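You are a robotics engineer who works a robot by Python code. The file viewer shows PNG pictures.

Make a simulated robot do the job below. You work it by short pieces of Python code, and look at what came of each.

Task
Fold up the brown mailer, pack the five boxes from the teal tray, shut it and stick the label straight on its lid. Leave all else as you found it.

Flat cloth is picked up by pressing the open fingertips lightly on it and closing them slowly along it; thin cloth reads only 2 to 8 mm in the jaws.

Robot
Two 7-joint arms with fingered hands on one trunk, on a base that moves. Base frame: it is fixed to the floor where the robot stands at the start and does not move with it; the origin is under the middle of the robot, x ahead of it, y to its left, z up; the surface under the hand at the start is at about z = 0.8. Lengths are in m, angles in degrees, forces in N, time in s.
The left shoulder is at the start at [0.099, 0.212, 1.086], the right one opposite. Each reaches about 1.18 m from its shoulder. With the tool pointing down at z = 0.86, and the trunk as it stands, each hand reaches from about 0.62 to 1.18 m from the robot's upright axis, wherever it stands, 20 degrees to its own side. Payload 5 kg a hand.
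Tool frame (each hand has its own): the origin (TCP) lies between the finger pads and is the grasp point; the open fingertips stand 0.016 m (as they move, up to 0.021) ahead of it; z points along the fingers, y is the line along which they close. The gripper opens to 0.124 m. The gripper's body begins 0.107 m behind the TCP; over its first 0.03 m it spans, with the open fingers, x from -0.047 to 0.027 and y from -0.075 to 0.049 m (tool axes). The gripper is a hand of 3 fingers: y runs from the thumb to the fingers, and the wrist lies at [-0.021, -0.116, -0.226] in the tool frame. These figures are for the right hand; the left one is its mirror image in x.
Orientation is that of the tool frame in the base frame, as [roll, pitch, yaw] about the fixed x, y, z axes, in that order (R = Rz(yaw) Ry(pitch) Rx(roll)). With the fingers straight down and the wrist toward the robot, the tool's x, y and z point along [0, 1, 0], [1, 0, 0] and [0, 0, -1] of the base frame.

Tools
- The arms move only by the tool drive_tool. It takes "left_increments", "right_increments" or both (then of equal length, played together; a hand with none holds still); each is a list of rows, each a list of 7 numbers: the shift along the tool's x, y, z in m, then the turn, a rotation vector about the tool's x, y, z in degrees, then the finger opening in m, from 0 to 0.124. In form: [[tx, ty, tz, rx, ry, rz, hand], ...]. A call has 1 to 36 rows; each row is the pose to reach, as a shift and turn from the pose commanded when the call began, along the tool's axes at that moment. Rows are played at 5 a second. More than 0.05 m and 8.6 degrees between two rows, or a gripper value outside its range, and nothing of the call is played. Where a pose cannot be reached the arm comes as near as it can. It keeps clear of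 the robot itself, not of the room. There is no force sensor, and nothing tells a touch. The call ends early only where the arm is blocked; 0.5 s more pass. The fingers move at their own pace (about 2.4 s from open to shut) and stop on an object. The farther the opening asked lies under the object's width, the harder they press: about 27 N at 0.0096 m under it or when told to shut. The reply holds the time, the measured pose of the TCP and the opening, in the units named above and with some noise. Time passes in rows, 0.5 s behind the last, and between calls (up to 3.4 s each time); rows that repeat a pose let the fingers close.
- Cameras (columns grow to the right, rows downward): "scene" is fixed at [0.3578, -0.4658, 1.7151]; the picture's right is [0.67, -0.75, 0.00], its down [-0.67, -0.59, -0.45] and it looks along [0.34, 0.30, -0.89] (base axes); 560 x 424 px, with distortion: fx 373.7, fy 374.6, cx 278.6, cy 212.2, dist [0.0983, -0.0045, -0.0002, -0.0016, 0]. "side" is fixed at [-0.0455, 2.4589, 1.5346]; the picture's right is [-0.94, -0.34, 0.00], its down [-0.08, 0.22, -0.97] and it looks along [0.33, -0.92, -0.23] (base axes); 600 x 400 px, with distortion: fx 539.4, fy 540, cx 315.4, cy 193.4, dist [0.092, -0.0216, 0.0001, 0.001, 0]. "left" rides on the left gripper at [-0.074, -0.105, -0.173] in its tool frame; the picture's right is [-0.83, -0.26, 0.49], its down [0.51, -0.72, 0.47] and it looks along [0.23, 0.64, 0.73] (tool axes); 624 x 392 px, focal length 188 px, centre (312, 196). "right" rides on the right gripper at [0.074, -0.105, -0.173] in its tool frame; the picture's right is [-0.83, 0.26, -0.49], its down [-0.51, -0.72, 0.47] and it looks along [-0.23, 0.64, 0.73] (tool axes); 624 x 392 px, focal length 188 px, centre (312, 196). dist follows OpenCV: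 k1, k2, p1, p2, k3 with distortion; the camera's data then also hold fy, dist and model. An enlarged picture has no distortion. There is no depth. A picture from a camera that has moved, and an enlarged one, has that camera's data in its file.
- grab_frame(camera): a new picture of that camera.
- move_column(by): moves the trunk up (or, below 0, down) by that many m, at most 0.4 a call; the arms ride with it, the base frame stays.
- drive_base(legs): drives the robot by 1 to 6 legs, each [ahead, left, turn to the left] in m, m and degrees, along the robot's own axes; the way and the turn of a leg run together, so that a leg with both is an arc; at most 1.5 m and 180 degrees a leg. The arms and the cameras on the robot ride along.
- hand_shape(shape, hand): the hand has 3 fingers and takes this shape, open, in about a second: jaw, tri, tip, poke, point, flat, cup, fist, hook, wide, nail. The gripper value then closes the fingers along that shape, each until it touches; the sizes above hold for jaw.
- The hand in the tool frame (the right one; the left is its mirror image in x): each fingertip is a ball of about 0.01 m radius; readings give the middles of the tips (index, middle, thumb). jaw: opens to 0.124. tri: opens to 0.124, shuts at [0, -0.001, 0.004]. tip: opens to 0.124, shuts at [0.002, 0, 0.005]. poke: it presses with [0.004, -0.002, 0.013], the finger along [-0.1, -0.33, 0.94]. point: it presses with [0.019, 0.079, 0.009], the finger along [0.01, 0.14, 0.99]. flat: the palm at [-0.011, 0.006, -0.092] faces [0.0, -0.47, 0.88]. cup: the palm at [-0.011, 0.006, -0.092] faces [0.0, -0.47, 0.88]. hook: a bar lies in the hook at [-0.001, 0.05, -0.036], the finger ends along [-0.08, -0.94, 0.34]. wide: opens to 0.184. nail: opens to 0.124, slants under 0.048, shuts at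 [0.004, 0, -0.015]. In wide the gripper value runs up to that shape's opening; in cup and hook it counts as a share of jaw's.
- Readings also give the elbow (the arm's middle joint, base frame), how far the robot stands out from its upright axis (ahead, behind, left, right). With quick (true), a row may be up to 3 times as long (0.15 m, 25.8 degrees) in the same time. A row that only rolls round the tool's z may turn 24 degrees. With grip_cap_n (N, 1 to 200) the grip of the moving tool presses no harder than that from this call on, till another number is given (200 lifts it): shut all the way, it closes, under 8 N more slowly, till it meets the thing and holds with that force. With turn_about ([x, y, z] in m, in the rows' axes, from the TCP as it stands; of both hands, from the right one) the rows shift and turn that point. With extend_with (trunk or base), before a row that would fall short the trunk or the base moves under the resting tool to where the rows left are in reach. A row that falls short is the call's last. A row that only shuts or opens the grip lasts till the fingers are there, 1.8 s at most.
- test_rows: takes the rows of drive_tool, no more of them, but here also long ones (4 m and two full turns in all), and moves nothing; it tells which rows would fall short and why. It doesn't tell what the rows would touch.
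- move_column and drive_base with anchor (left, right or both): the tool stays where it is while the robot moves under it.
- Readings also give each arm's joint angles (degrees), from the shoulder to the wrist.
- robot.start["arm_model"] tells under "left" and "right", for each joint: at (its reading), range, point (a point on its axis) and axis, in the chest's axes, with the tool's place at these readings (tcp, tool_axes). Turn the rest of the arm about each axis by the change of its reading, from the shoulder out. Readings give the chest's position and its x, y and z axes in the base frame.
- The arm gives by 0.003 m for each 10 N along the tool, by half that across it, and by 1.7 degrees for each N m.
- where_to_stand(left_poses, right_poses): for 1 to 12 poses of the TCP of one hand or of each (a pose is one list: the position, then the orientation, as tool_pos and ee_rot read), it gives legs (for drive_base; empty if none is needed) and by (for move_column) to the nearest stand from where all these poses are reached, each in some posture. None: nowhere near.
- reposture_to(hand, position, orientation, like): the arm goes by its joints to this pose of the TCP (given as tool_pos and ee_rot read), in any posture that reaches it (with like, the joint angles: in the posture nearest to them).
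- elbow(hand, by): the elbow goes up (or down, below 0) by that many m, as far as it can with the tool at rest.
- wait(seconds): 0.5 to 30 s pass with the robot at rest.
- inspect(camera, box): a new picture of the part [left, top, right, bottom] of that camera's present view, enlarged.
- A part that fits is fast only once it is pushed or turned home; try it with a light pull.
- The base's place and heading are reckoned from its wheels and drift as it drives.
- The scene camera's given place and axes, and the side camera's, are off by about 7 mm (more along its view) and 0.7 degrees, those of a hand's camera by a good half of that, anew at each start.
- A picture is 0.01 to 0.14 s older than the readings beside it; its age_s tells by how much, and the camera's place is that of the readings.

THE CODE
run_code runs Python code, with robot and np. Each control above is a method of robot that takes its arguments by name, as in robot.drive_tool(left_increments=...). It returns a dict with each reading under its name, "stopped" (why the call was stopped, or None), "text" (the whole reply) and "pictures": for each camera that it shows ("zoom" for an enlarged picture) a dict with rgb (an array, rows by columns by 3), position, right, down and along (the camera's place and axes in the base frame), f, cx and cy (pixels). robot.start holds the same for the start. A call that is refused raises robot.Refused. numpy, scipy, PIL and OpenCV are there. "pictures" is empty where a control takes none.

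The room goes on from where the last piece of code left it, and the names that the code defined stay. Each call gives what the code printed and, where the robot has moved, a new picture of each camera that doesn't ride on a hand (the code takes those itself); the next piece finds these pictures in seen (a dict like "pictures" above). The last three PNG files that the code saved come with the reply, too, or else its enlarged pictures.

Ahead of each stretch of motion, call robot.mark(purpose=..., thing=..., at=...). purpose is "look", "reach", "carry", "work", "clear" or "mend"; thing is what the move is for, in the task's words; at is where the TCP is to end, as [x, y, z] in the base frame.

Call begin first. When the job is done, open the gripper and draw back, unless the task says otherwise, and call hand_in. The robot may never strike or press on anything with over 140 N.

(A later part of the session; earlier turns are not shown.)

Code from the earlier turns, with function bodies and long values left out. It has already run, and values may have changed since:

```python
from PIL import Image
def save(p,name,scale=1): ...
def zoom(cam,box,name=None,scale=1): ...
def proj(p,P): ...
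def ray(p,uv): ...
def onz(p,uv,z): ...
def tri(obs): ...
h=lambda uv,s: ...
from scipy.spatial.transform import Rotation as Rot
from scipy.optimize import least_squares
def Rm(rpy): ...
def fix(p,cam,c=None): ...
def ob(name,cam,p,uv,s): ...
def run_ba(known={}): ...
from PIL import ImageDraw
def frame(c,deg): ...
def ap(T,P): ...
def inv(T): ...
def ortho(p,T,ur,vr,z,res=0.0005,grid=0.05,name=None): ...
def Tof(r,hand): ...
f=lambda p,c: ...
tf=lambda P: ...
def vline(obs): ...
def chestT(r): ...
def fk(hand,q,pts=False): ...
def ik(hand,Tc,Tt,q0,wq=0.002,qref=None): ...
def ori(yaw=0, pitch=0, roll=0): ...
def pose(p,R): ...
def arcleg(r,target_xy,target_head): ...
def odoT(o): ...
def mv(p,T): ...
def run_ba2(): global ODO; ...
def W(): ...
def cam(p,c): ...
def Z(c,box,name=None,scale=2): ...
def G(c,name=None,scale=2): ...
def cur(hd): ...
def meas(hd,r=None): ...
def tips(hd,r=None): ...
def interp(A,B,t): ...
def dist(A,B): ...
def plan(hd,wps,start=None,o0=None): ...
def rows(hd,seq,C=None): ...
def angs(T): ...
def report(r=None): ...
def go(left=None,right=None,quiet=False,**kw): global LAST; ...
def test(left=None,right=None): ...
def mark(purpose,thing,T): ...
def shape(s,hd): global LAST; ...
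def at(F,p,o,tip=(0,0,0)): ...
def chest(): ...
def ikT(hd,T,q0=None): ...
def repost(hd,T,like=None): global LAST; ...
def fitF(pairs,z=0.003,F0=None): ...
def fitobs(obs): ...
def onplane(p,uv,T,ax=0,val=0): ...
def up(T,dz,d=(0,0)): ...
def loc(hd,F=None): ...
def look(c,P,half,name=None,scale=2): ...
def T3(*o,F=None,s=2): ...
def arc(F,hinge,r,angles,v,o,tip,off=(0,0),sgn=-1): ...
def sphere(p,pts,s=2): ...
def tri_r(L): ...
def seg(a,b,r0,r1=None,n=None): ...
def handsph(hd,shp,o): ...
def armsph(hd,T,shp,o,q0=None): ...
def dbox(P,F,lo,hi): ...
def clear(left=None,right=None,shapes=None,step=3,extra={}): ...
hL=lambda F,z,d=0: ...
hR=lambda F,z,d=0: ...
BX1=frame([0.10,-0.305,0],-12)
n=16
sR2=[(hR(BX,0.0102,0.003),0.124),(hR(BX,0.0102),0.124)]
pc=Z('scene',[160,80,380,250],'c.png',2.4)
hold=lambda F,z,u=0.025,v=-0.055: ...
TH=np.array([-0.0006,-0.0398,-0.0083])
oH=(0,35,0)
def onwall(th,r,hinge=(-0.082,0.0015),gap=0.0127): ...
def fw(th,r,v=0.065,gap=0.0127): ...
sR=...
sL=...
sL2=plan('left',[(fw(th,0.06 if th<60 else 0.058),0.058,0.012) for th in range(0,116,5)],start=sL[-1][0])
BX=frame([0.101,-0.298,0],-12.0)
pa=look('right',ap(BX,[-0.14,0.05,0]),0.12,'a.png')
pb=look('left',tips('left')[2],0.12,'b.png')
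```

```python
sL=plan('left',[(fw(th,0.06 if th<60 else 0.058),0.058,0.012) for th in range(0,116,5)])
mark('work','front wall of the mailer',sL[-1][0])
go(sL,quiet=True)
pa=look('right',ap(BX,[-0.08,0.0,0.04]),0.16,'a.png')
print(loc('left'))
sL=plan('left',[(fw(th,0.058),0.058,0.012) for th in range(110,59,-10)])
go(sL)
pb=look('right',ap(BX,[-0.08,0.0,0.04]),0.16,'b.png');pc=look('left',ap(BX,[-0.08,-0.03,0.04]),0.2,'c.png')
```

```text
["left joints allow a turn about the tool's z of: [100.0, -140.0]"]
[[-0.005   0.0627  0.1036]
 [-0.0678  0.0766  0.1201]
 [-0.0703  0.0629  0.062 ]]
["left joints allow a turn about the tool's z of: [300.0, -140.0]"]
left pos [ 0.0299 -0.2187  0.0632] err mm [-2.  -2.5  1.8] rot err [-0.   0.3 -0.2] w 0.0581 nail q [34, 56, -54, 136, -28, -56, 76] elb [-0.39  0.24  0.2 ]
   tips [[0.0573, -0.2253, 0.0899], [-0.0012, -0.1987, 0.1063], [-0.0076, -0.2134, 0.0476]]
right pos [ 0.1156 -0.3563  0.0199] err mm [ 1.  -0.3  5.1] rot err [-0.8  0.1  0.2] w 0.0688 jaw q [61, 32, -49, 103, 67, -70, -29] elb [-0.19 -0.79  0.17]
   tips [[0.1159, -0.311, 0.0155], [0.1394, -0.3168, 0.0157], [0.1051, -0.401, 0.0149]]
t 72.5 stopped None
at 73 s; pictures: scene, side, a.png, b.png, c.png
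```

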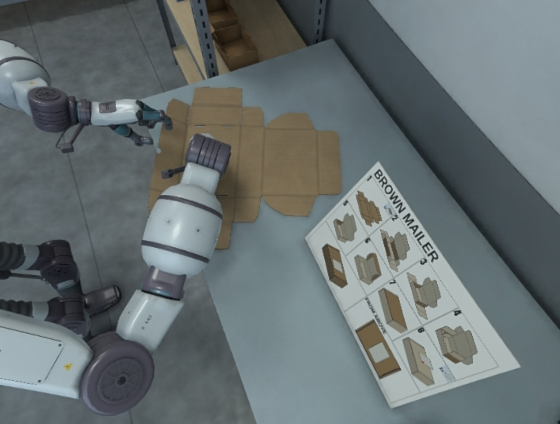

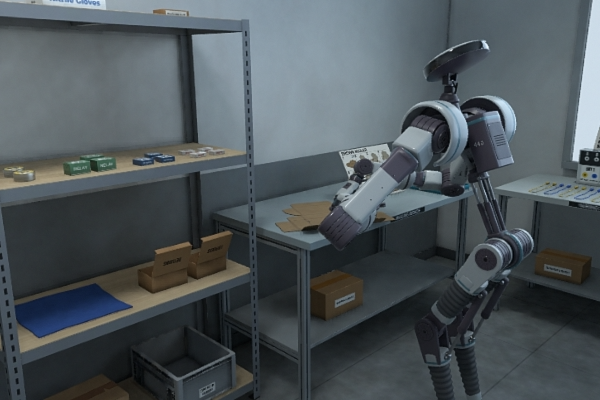

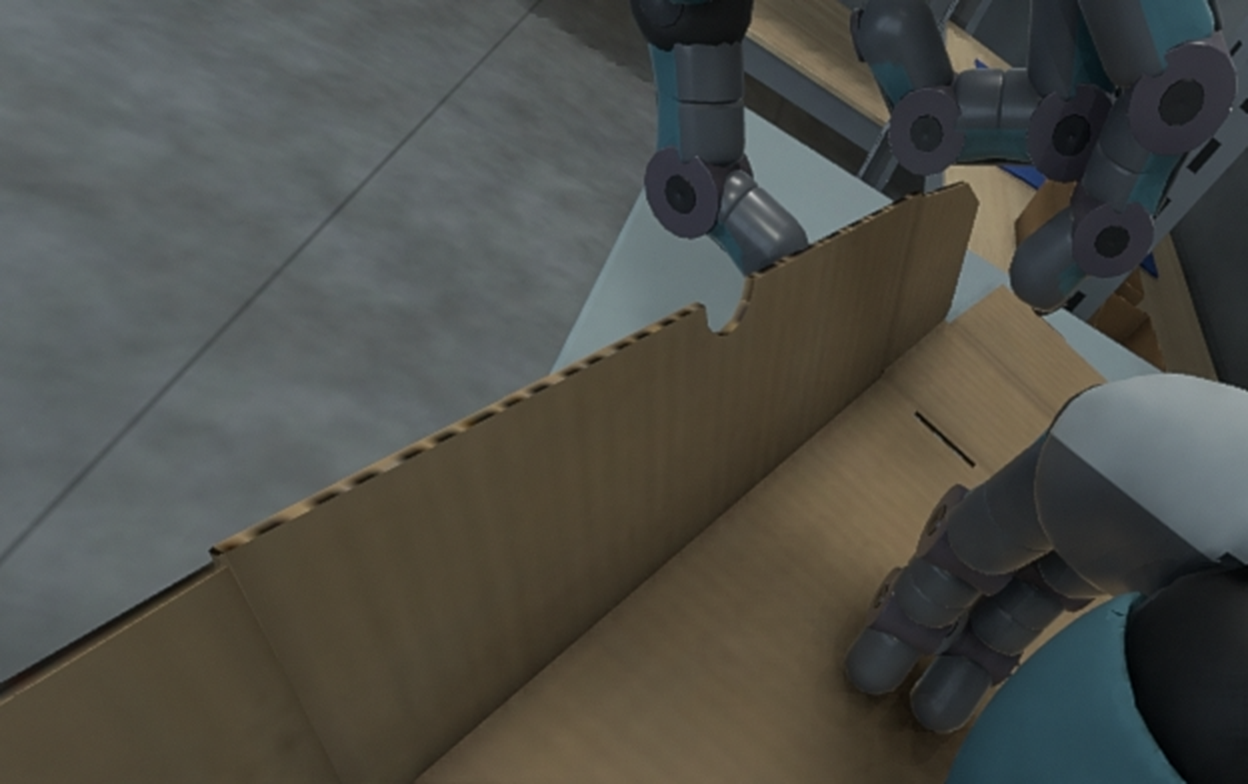

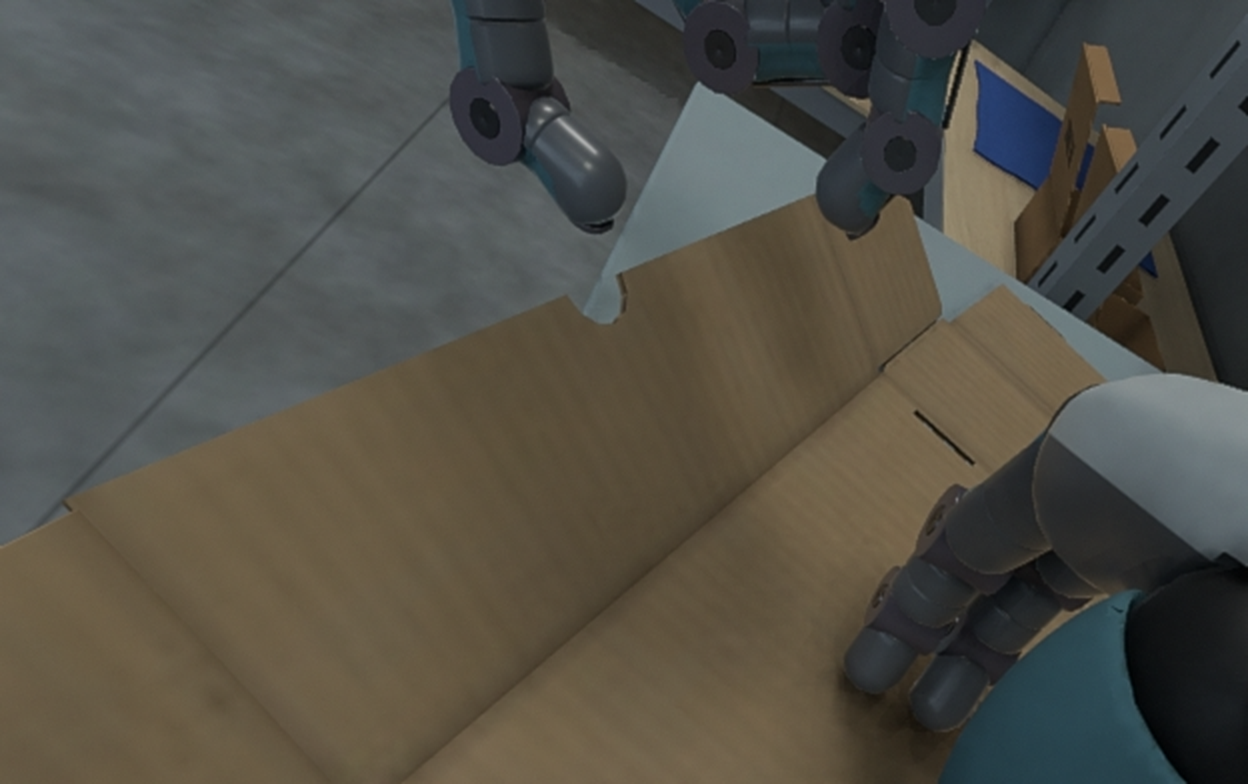

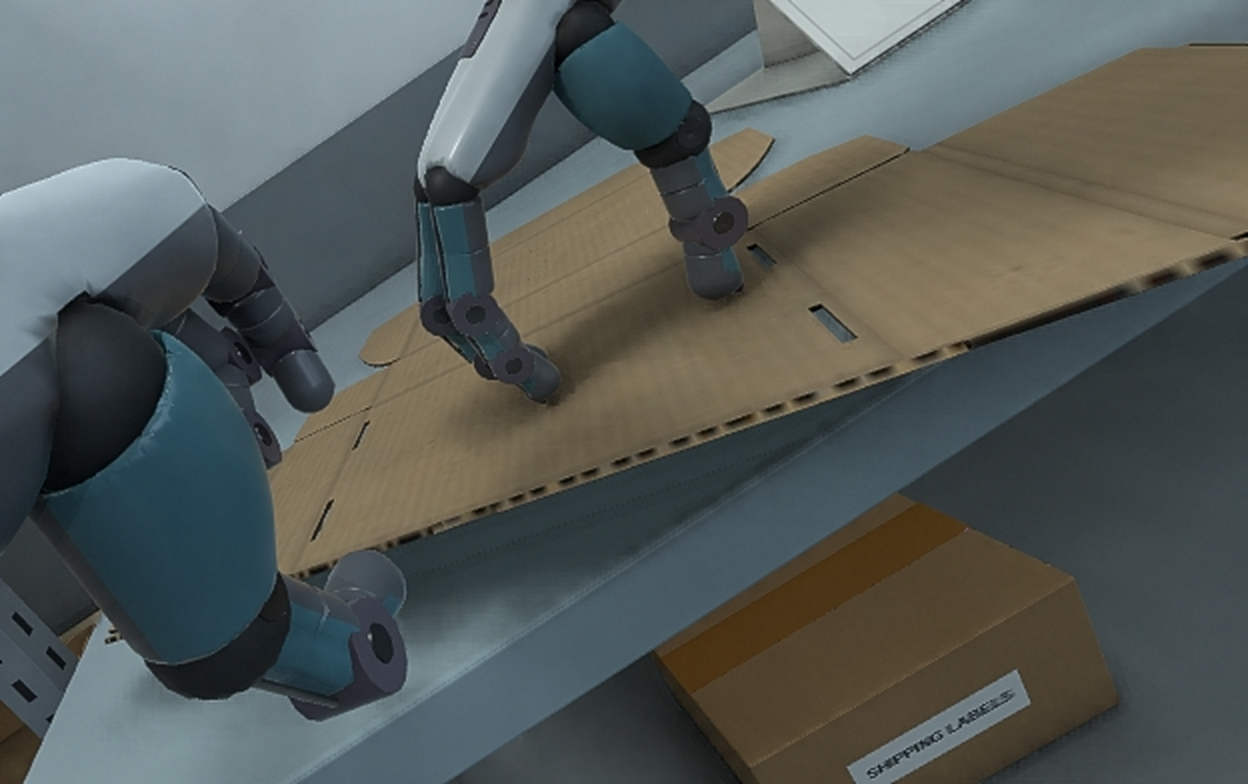

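```python
pS=Z('scene',[140,75,360,255],'a.png',2.4)
def hingeT(p,axis,deg):
    R=Rot.from_rotvec(np.array(axis,float)*np.radians(deg)).as_matrix();T=np.eye(4);T[:3,:3]=R;T[:3,3]=np.array(p)-R@np.array(p);return T
ZH=0.0015
def mirror(poly,s): return [(u,v*s) for u,v in poly]
PAN={'base':(None,None,None,[(-0.082,0.128),(0.081,0.128),(0.081,-0.128),(-0.082,-0.128)]),
 'front':('base',(-0.082,0,ZH),(0,1,0),[(-0.082,0.126),(-0.154,0.126),(-0.154,0.0115),(-0.144,0),(-0.154,-0.0115),(-0.154,-0.126),(-0.082,-0.126)]),
 'back':('base',(0.081,0,ZH),(0,-1,0),[(0.081,0.126),(0.155,0.126),(0.155,-0.126),(0.081,-0.126)]),
 'lid':('back',(0.155,0,ZH),(0,-1,0),[(0.155,0.118),(0.315,0.118),(0.315,-0.118),(0.155,-0.118)]),
 'tuck':('lid',(0.315,0,ZH),(0,-1,0),[(0.315,0.113),(0.365,0.113),(0.376,0.108),(0.381,0.097),(0.381,-0.097),(0.376,-0.108),(0.365,-0.113),(0.315,-0.113)])}
for n,s in(('L',1),('R',-1)):
    PAN['ef'+n]=('front',(0,0.125*s,ZH),(s,0,0),mirror([(-0.085,0.126),(-0.085,0.199),(-0.088,0.202),(-0.136,0.202),(-0.149,0.176),(-0.152,0.126)],s))
    PAN['eb'+n]=('back',(0,0.125*s,ZH),(s,0,0),mirror([(0.085,0.126),(0.085,0.199),(0.088,0.202),(0.137,0.202),(0.149,0.176),(0.152,0.126)],s))
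    PAN['side'+n]=('base',(0,0.128*s,ZH),(s,0,0),mirror([(-0.083,0.128),(-0.083,0.2015),(0.083,0.2015),(0.083,0.128)],s))
    PAN['spine'+n]=('side'+n,(0,0.2015*s,ZH),(s,0,0),mirror([(-0.079,0.2015),(-0.079,0.208),(0.079,0.208),(0.079,0.2015)],s))
    PAN['inner'+n]=('spine'+n,(0,0.208*s,ZH),(s,0,0),mirror([(-0.079,0.208),(-0.0755,0.279),(-0.058,0.279),(-0.057,0.2825),(-0.03,0.2825),(-0.029,0.279),(0.029,0.279),(0.03,0.2825),(0.057,0.2825),(0.058,0.279),(0.0755,0.279),(0.079,0.208)],s))
    PAN['dust'+n]=('lid',(0,0.118*s,ZH),(s,0,0),mirror([(0.157,0.118),(0.163,0.135),(0.19,0.16),(0.225,0.1805),(0.285,0.1805),(0.307,0.118)],s))
ANG={k:0. for k in PAN}
def panT(k,A=None):
    A=ANG if A is None else A
    par,p,ax,_=PAN[k]
    return np.eye(4) if par is None else panT(par,A)@hingeT(p,ax,A.get(k,ANG[k]))
def bp(k,uv,z=0.003,A=None,F=None): return ap((BX if F is None else F)@panT(k,A),[uv[0],uv[1],z])
def overlay(p,name,A=None,F=None,s=2,z=0.0015,extra=None):
    im=Image.fromarray(p['rgb']);im=im.resize((int(im.width*s),int(im.height*s)),Image.LANCZOS);d=ImageDraw.Draw(im,'RGBA')
    for k,(par,_,_,poly) in PAN.items():
        P=np.array([bp(k,q,z,A,F) for q in poly+poly[:1]])
        for a,b in zip(P[:-1],P[1:]):
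            Q=np.linspace(a,b,12);Q=Q[(Q-p['position'])@p['along']>0.02]
            if len(Q)>1: d.line([tuple(x) for x in (proj(p,Q)+0.5)*s-0.5],fill=(255,255,0,150),width=1)
    if extra is not None:
        for x,y in (proj(p,extra)+0.5)*s-0.5: d.ellipse([x-3,y-3,x+3,y+3],outline=(255,0,0,255))
    im.save(name)
def fitbox(obs,angles=(),pose3=True,dof6=False,F0=None,show=True):
    """obs: (panel,(u,v,z),picture,pixel,scale)"""
    F0=BX if F0 is None else F0
    def mk(x):
        F=F0@pose(x[:3],Rot.from_rotvec(x[3:6]).as_matrix());A=dict(ANG);A.update({k:ANG[k]+np.degrees(x[6+i]) for i,k in enumerate(angles)});return F,A
    w=np.array([1e-3 if pose3 else 1e3]*2+[1e-3 if dof6 else 1e3]*3+[1e-3 if pose3 else 1e3])*1e3
    def res(x):
        F,A=mk(x);r=[]
        for k,q,p,uv,s in obs:
            P=bp(k,q[:2],q[2] if len(q)>2 else 0.003,A,F);d=ray(p,h(uv,s))[0];v=P-p['position'];r+=list((v-d*(v@d))*1000)
        return np.r_[r,x[:6]*w,x[6:]*0.1]
    s_=least_squares(res,np.zeros(6+len(angles)));F,A=mk(s_.x)
    if show: print('pose',F[:3,3],Rot.from_matrix(F[:3,:3]).as_euler('xyz',degrees=True).round(1),{k:round(A[k],1) for k in angles},'res mm',np.linalg.norm(s_.fun[:3*len(obs)].reshape(-1,3),axis=1).round(1))
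    return F,A
SL={'L1a':(-0.06,0.1218),'L1b':(-0.0267,0.1218),'L2a':(0.0267,0.1218),'L2b':(0.06,0.1218),'R1a':(-0.06,-0.1218),'R1b':(-0.0267,-0.1218),'R2a':(0.0267,-0.1218),'R2b':(0.06,-0.1218)}
base=[('base',SL['R1a'],pc,(848,339),2),('base',SL['R1b'],pc,(815,305),2),('base',SL['R2a'],pc,(771,265),2),('base',SL['R2b'],pc,(753,244),2),('base',SL['L1a'],pc,(313,541),2),('base',SL['L1b'],pc,(332,501),2),('base',SL['L2a'],pc,(354,447),2),('base',SL['L2b'],pc,(368,421),2),('base',SL['L1a'],pb,(916,413),2),('base',SL['L1b'],pb,(973,464),2)]
ANG['front']=40
BX,A=fitbox(base+[('front',(-0.154,0.0115),pb,(622,272),2),('front',(-0.154,-0.0115),pb,(567,296),2),('front',(-0.154,-0.126),pb,(68,499),2),('front',(-0.154,-0.126),pc,(967,341),2)],['front'])
ANG['front']=85
fitbox([('front',(-0.154,0.0115),pa,(757,277),2),('front',(-0.154,-0.0115),pa,(704,309),2),('front',(-0.154,-0.126),pa,(219,556),2)],['front'],pose3=False)
ANG=A
overlay(pS,'a.png',s=2.4);overlay(pb,'b.png')
```

```text
pose [ 0.1342 -0.3076 -0.    ] [ -0.   -0.  -25.5] {'front': np.float64(31.7)} res mm [0.8 0.5 0.9 0.8 1.  0.9 1.2 0.3 2.3 1.9 0.4 0.3 1.1 1. ]
pose [ 0.1342 -0.3076 -0.    ] [  0.   -0.  -25.5] {'front': np.float64(68.1)} res mm [0.2 1.7 2.9]
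at 73 s; pictures: a.png, b.png
```

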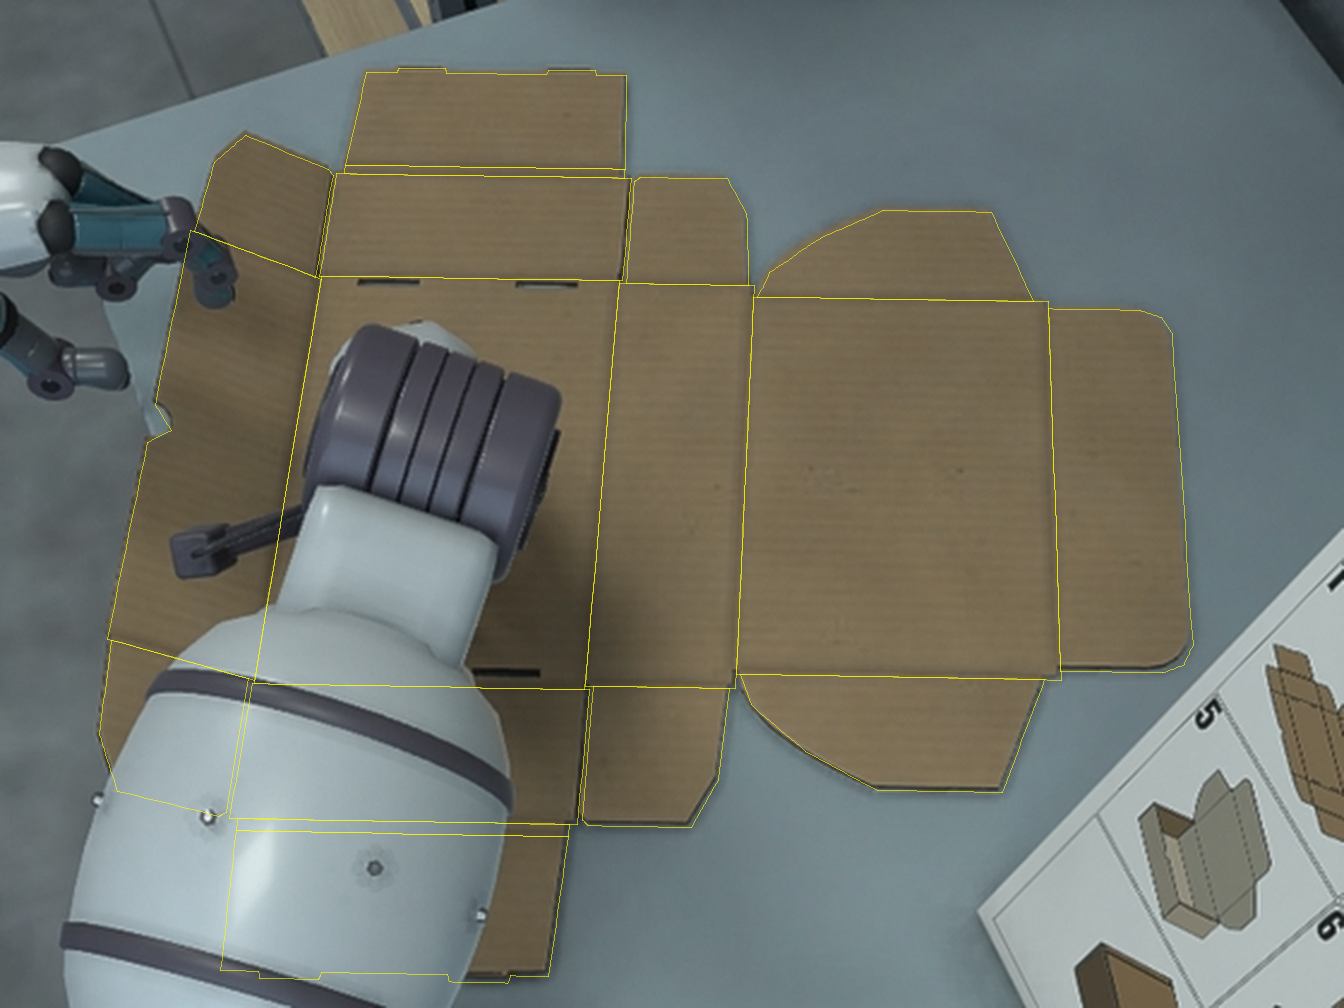

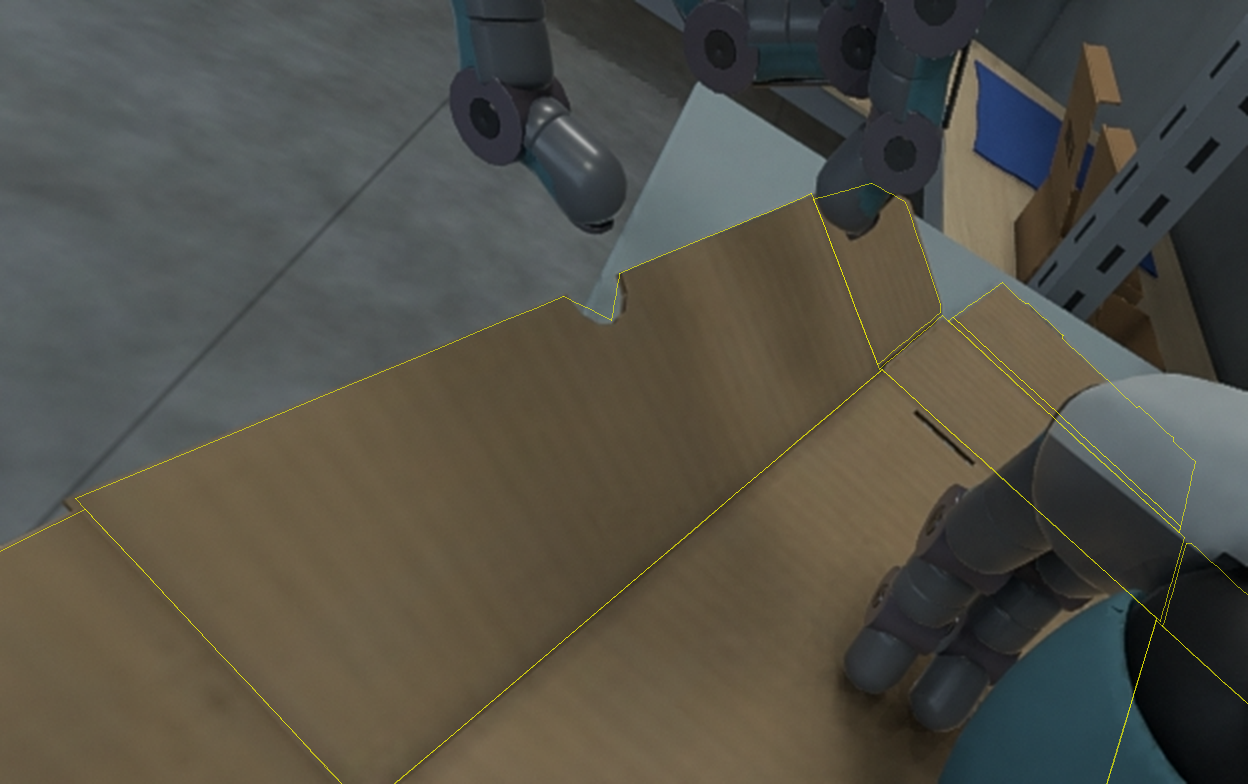

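```python
pb2=look('right',ap(frame([0.101,-0.298,0],-12.0),[-0.08,0.0,0.04]),0.16,'b.png')
print(robot.grab_frame(camera='right')['text'])
pc2=look('left',tips('right')[0],0.06,'c.png');pc3=look('left',tips('right')[2],0.06,'a.png')
```

```text
taken
at 73 s; pictures: b.png, c.png, a.png
```

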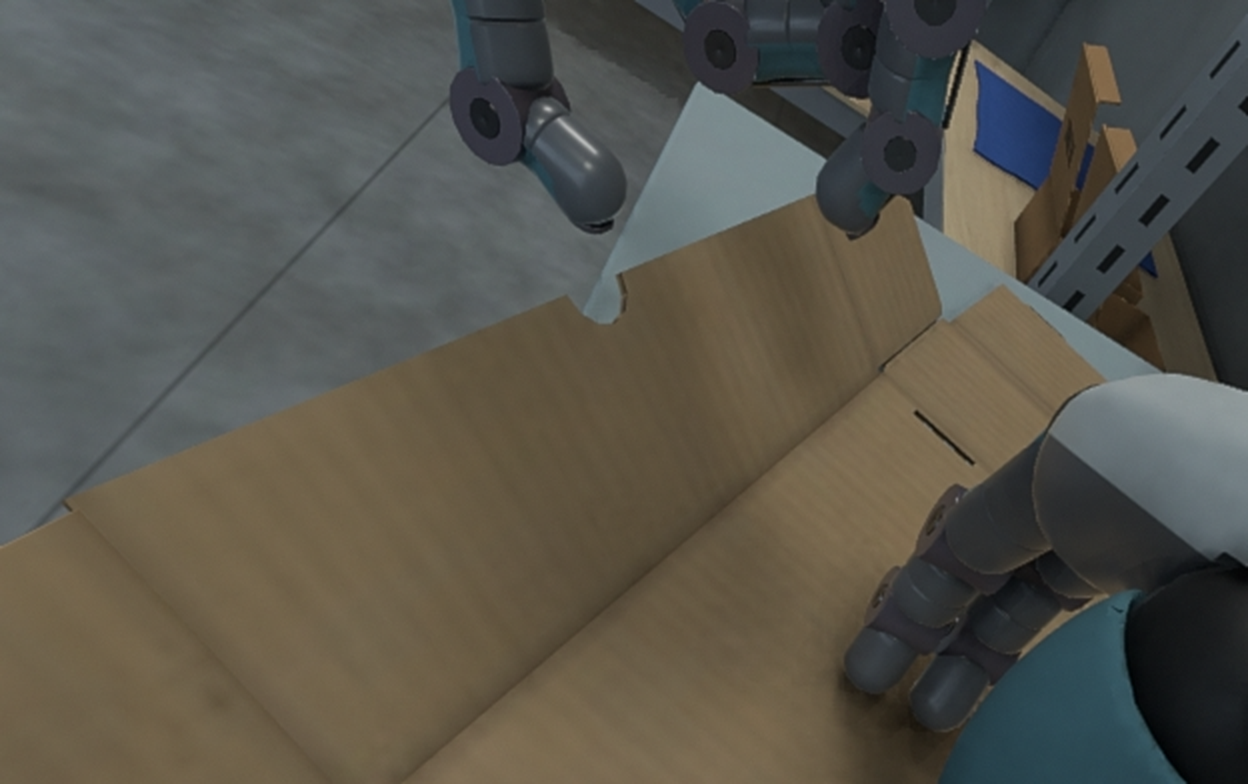

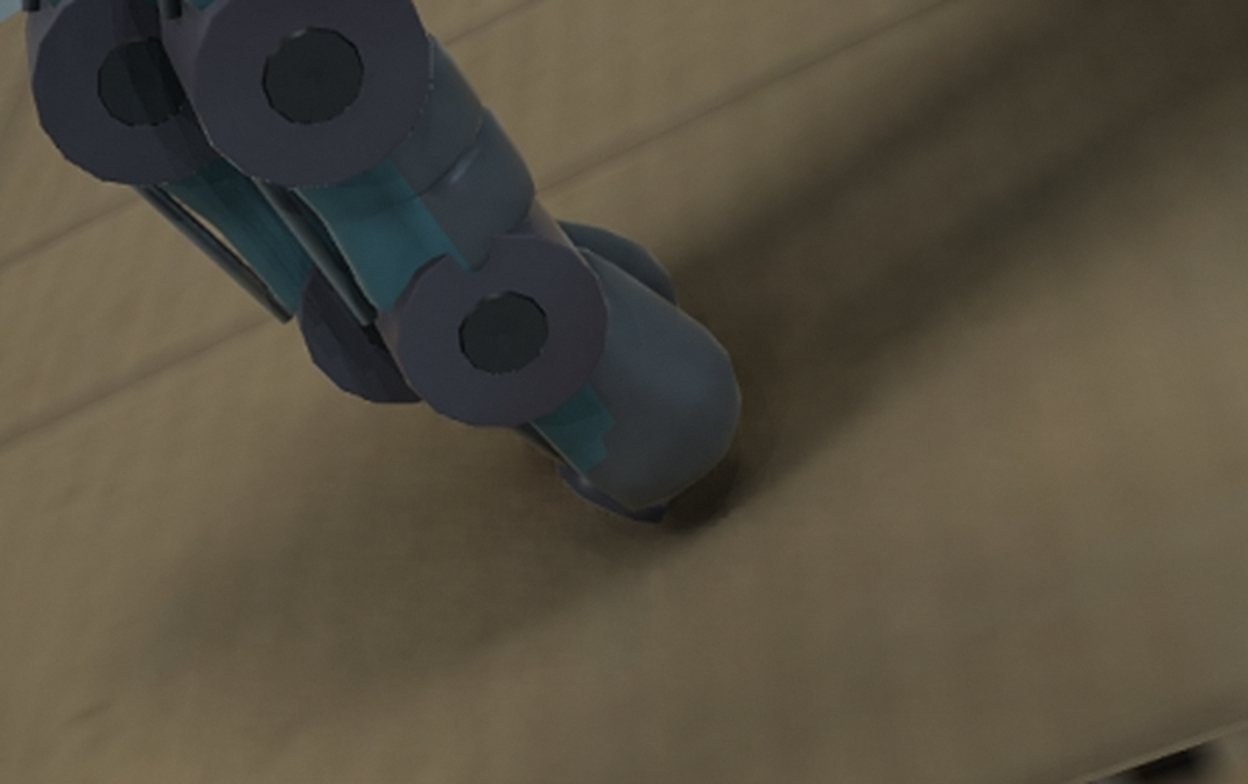

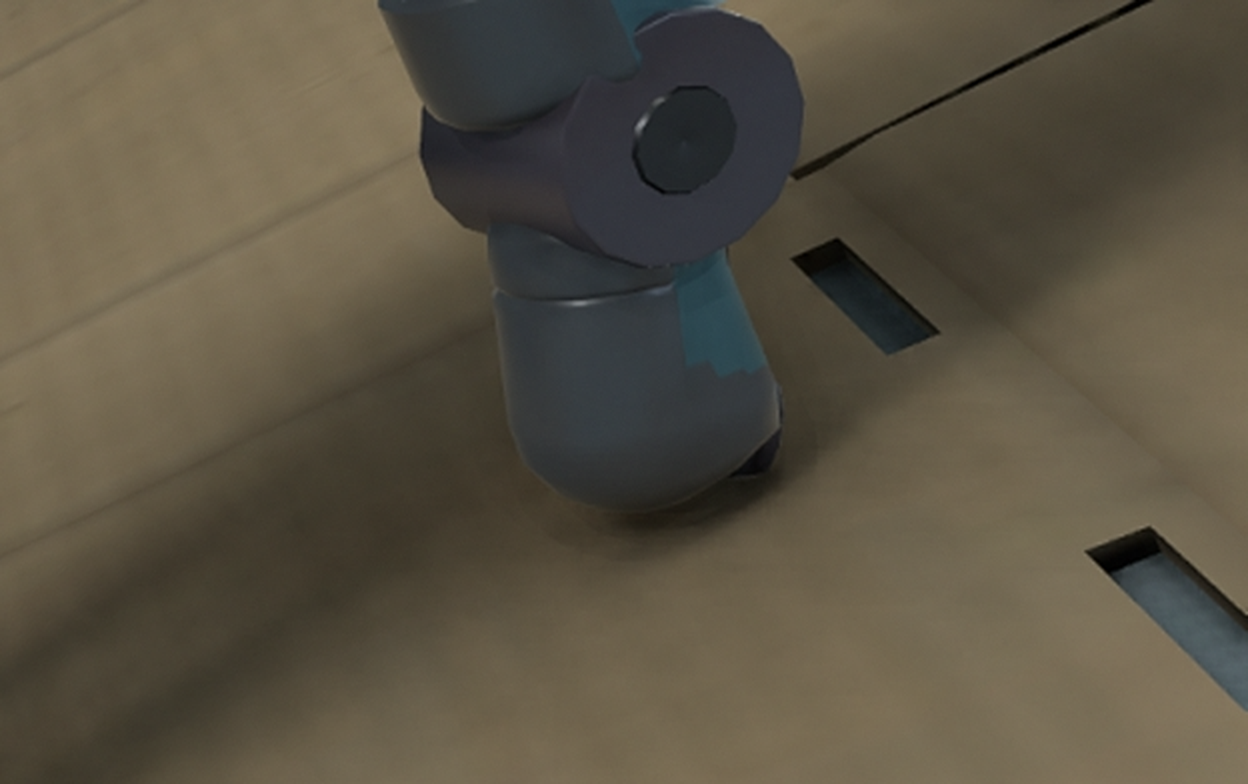

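```python
hold=lambda F,z,u=0.035,v=-0.038:at(F,(u,v,z),(90,1.5,0))
sR=plan('right',[(up(cur('right'),0.014),0.08,0.01),(hold(BX,0.028),0.124,0.015),(hold(BX,0.028),0.124,0.015),(hold(BX,0.0125),0.124,0.006)])
sL=plan('left',[(at(BX,(-0.178,0.085,0.035),oH,TH),0.058,0.015),(at(BX,(-0.170,0.085,0.021),oH,TH),0.058,0.01),(fw(27,0.063,0.085),0.058,0.008)])
sL2=plan('left',[(fw(th,0.062,0.085),0.058,0.012) for th in range(33,129,5)],start=sL[-1][0])
clear(sL,sR);clear(sL2,[sR[-1]])
mark('mend','front wall of the mailer',sL[-1][0])
go(sL,sR,quiet=True)
mark('work','front wall of the mailer',sL2[-1][0])
go(sL2)
pa=look('right',ap(BX,[-0.06,0.0,0.04]),0.16,'a.png');pb=look('left',ap(BX,[-0.06,-0.03,0.04]),0.2,'b.png')
print(loc('left'))
ANG['front']=128;overlay(pa,'a.png');overlay(pb,'b.png')
```

```text
clear: {('left', 'table(hand)'): (0.005, 9), ('right', 'table(hand)'): (-0.003, 9), 'LR': (0.078, 0)} ik err 0.0 {'left': [35, 62, -49, 126, -22, -30, 76], 'right': [65, 34, -56, 102, 61, -61, -14]}
clear: {('left', 'table(hand)'): (0.01, 0), ('right', 'table(hand)'): (-0.003, 0), 'LR': (0.048, 10)} ik err 0.0 {'left': [50, 56, -55, 121, -7, -33, 65], 'right': [65, 34, -56, 102, 61, -61, -13]}
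["left joints allow a turn about the tool's z of: [280.0, -150.0]", "right joints allow a turn about the tool's z of: [150.0, -170.0]"]
["left joints allow a turn about the tool's z of: [290.0, -150.0]"]
left pos [ 0.1538 -0.2239  0.0763] err mm [-2.4 -0.7  2.1] rot err [ 0.   0.1 -0.1] w 0.058 nail q [54, 57, -60, 121, -9, -34, 69] elb [-0.3   0.25  0.25]
   tips [[0.1788, -0.2366, 0.1031], [0.128, -0.1972, 0.1193], [0.1193, -0.2093, 0.0617]]
right pos [ 0.1495 -0.3562  0.0163] err mm [-0.   0.8  3.8] rot err [-0.2 -0.4 -0. ] w 0.113 jaw q [59, 31, -48, 102, 58, -67, -17] elb [-0.19 -0.78  0.16]
   tips [[0.1712, -0.2882, 0.0144], [0.1931, -0.299, 0.0138], [0.1199, -0.4182, 0.0121]]
t 77.6 stopped None
[[ 0.0098  0.0832  0.1031]
 [-0.0531  0.0969  0.1193]
 [-0.0557  0.0822  0.0617]]
at 79 s; pictures: scene, side, a.png, b.png
```

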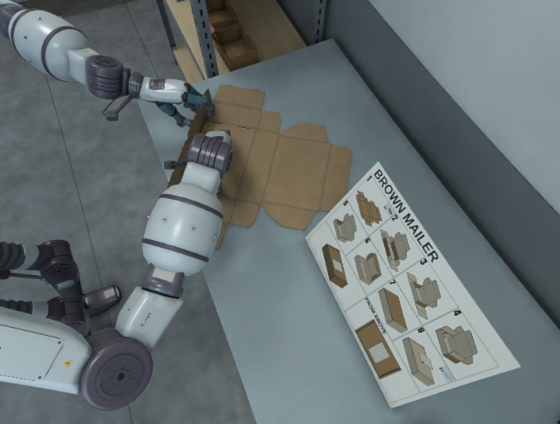

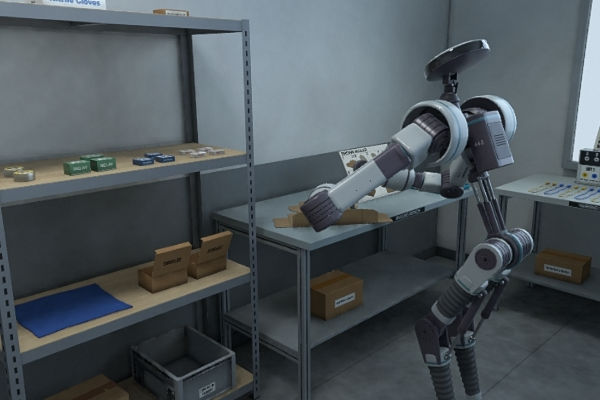

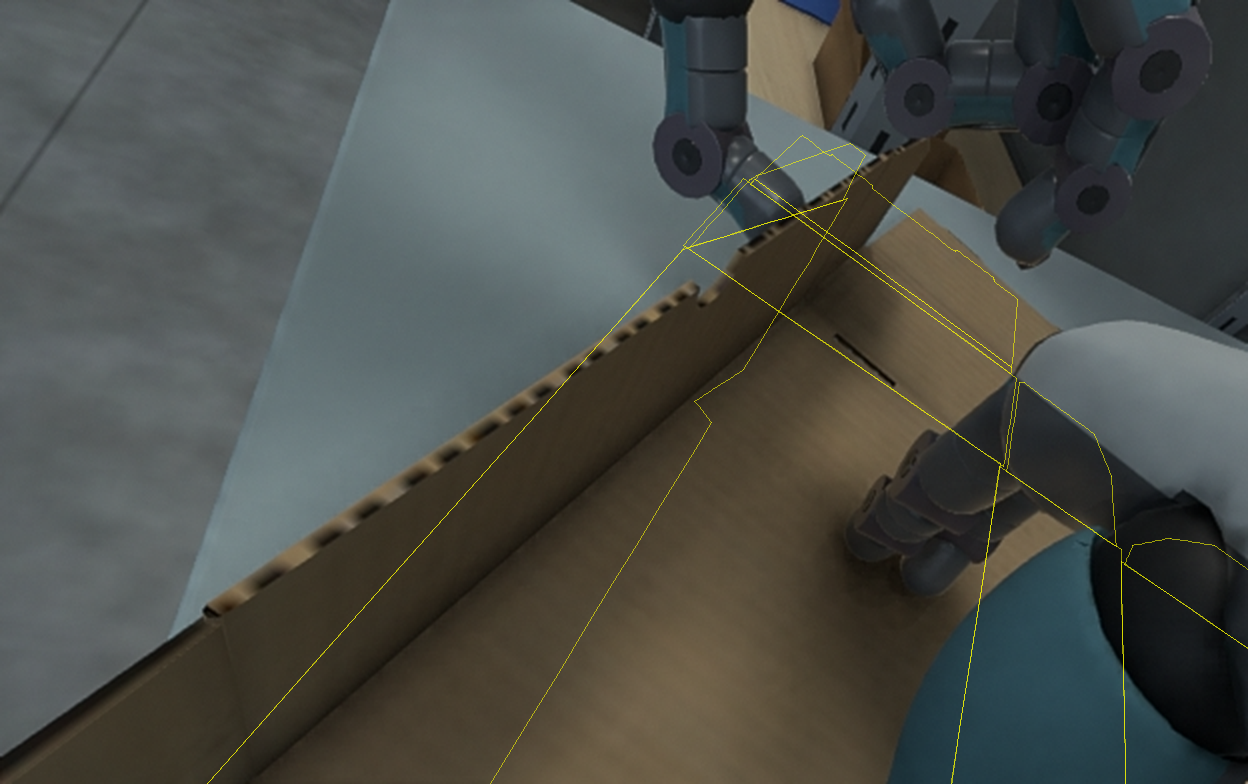

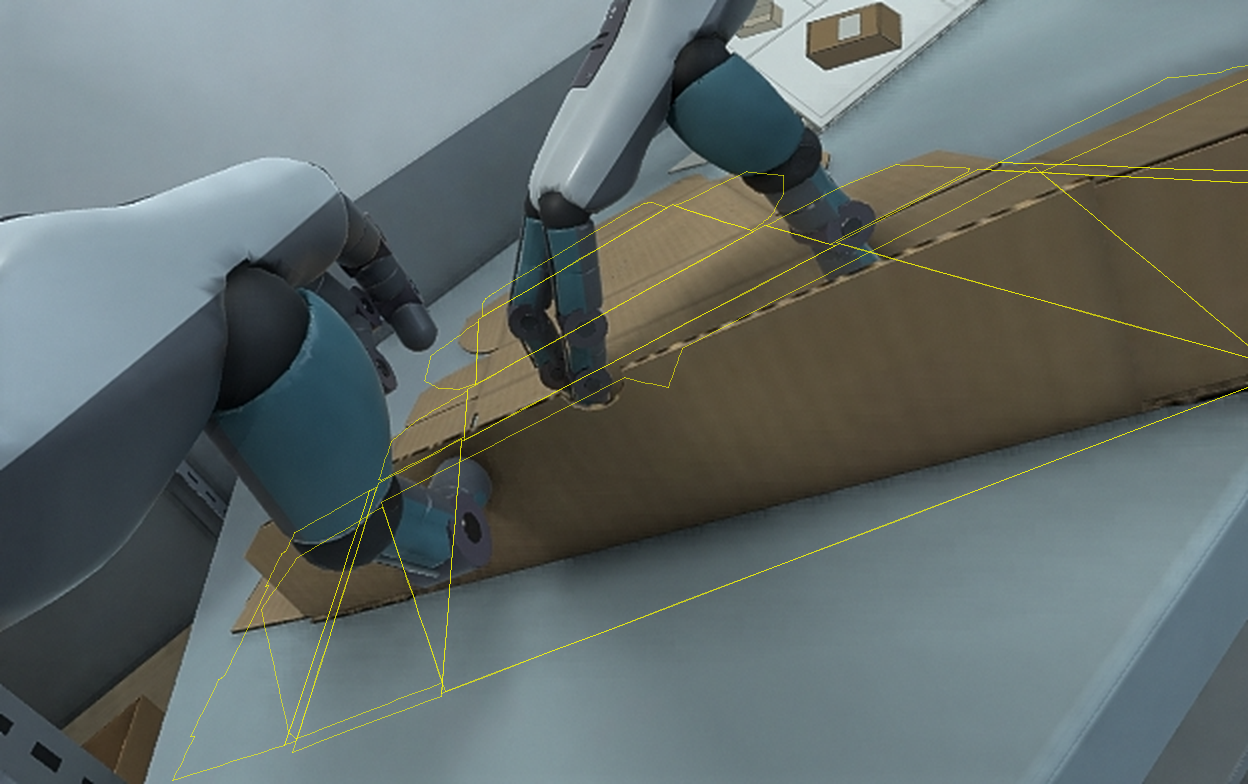

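```python
pS=Z('scene',[165,75,385,255],'a.png',2.4)
ANG['front']=95
BX,ANG=fitbox([('base',SL['L1a'],pa,(836,335),2),('base',SL['L1b'],pa,(894,385),2),('front',(-0.154,0.0115),pa,(745,255),2),('front',(-0.154,-0.0115),pa,(697,291),2),('front',(-0.154,-0.126),pa,(218,615),2),('front',(-0.154,-0.126,0),pb,(1094,181),2),('front',(-0.154,-0.0115,0),pb,(624,368),2),('front',(-0.154,0.0115,0),pb,(560,397),2),('innerL',(-0.0755,0.279),pb,(233,630),2)],['front'])
overlay(pS,'a.png',s=2.4)
pb2=Z('scene',[280,150,390,250],'b.png',2)
```

```text
pose [ 0.1589 -0.3132 -0.    ] [ -0.   -0.  -36.1] {'front': np.float64(90.6)} res mm [0.5 0.8 0.6 1.1 1.3 1.8 0.7 1.2 1.1]
at 82 s; pictures: a.png, b.png
```

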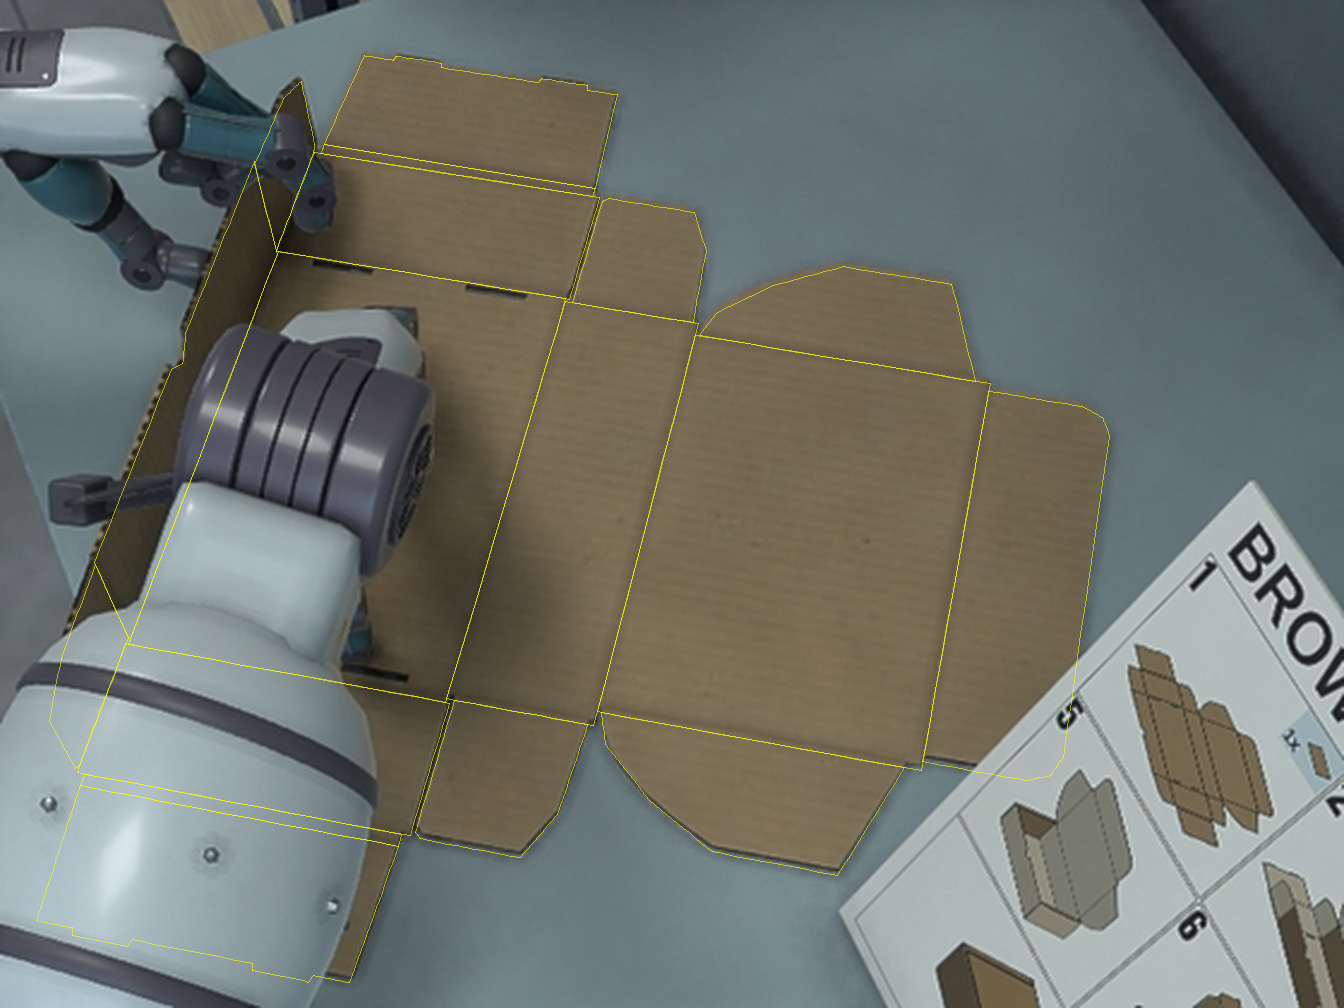

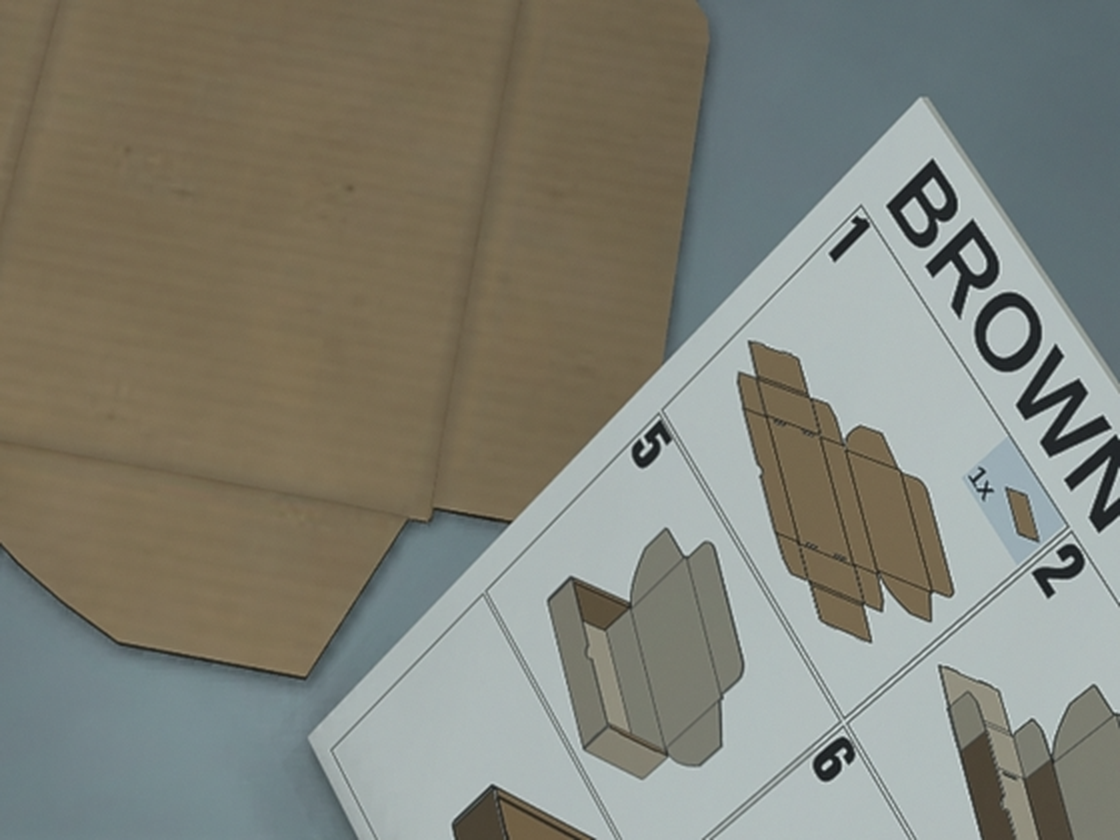

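```python
th0=loc('left')[2];print(th0)
vv=th0[1]
sL=plan('left',[(fw(th,0.06,vv),0.058,0.012) for th in (80,70,60,50)]+[(at(BX,(-0.165,vv-0.01,0.045),oH,TH),0.058,0.015),(at(BX,(-0.165,0.03,0.07),oH,TH),0.058,0.02)])
BW=frame([0.125,-0.285,0],-25)   # working pose for the right side
sR=[(cur('right'),0.124)]*5+plan('right',[(up(cur('right'),0.05),0.124,0.02),(at(BX,(0.03,-0.16,0.11),(95,10,0)),0.124,0.03),(at(BW,(0.15,-0.36,0.11),(100,15,0)),0.124,0.03)])
clear(sL,sR,step=2)
mark('clear','front wall of the mailer',sL[-1][0])
go(sL,sR)
pb=look('left',ap(BX,[-0.06,-0.03,0.04]),0.2,'b.png');pS=Z('scene',[165,75,385,255],'a.png',2.4)
```

```text
[-0.0932  0.0606  0.0617]
clear: {('left', 'table(hand)'): (0.026, 4), ('right', 'table(hand)'): (-0.003, 0), 'LR': (0.047, 0)} ik err 0.0 {'left': [42, 64, -52, 128, -4, -22, 61], 'right': [48, 63, -29, 100, 110, -64, -62]}
["left joints allow a turn about the tool's z of: [270.0, -120.0]", "right joints allow a turn about the tool's z of: [200.0, -140.0]"]
left pos [ 0.0723 -0.214   0.0868] err mm [-1.5 -0.7  0.8] rot err [-0.2  0.2  0.3] w 0.0584 nail q [48, 66, -59, 128, -10, -23, 70] elb [-0.35  0.28  0.29]
   tips [[0.0947, -0.2309, 0.1137], [0.0517, -0.183, 0.1297], [0.042, -0.1928, 0.0708]]
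right pos [ 0.1085 -0.6735  0.1102] err mm [-0.3  1.2  0.2] rot err [-0.1 -0.2  0. ] w 0.1227 jaw q [44, 60, -22, 101, 106, -68, -61] elb [-0.34 -0.97  0.26]
   tips [[0.1171, -0.6041, 0.1247], [0.1405, -0.6105, 0.1241], [0.09, -0.7398, 0.0891]]
t 87.1 stopped None
at 87 s; pictures: scene, side, b.png, a.png
```

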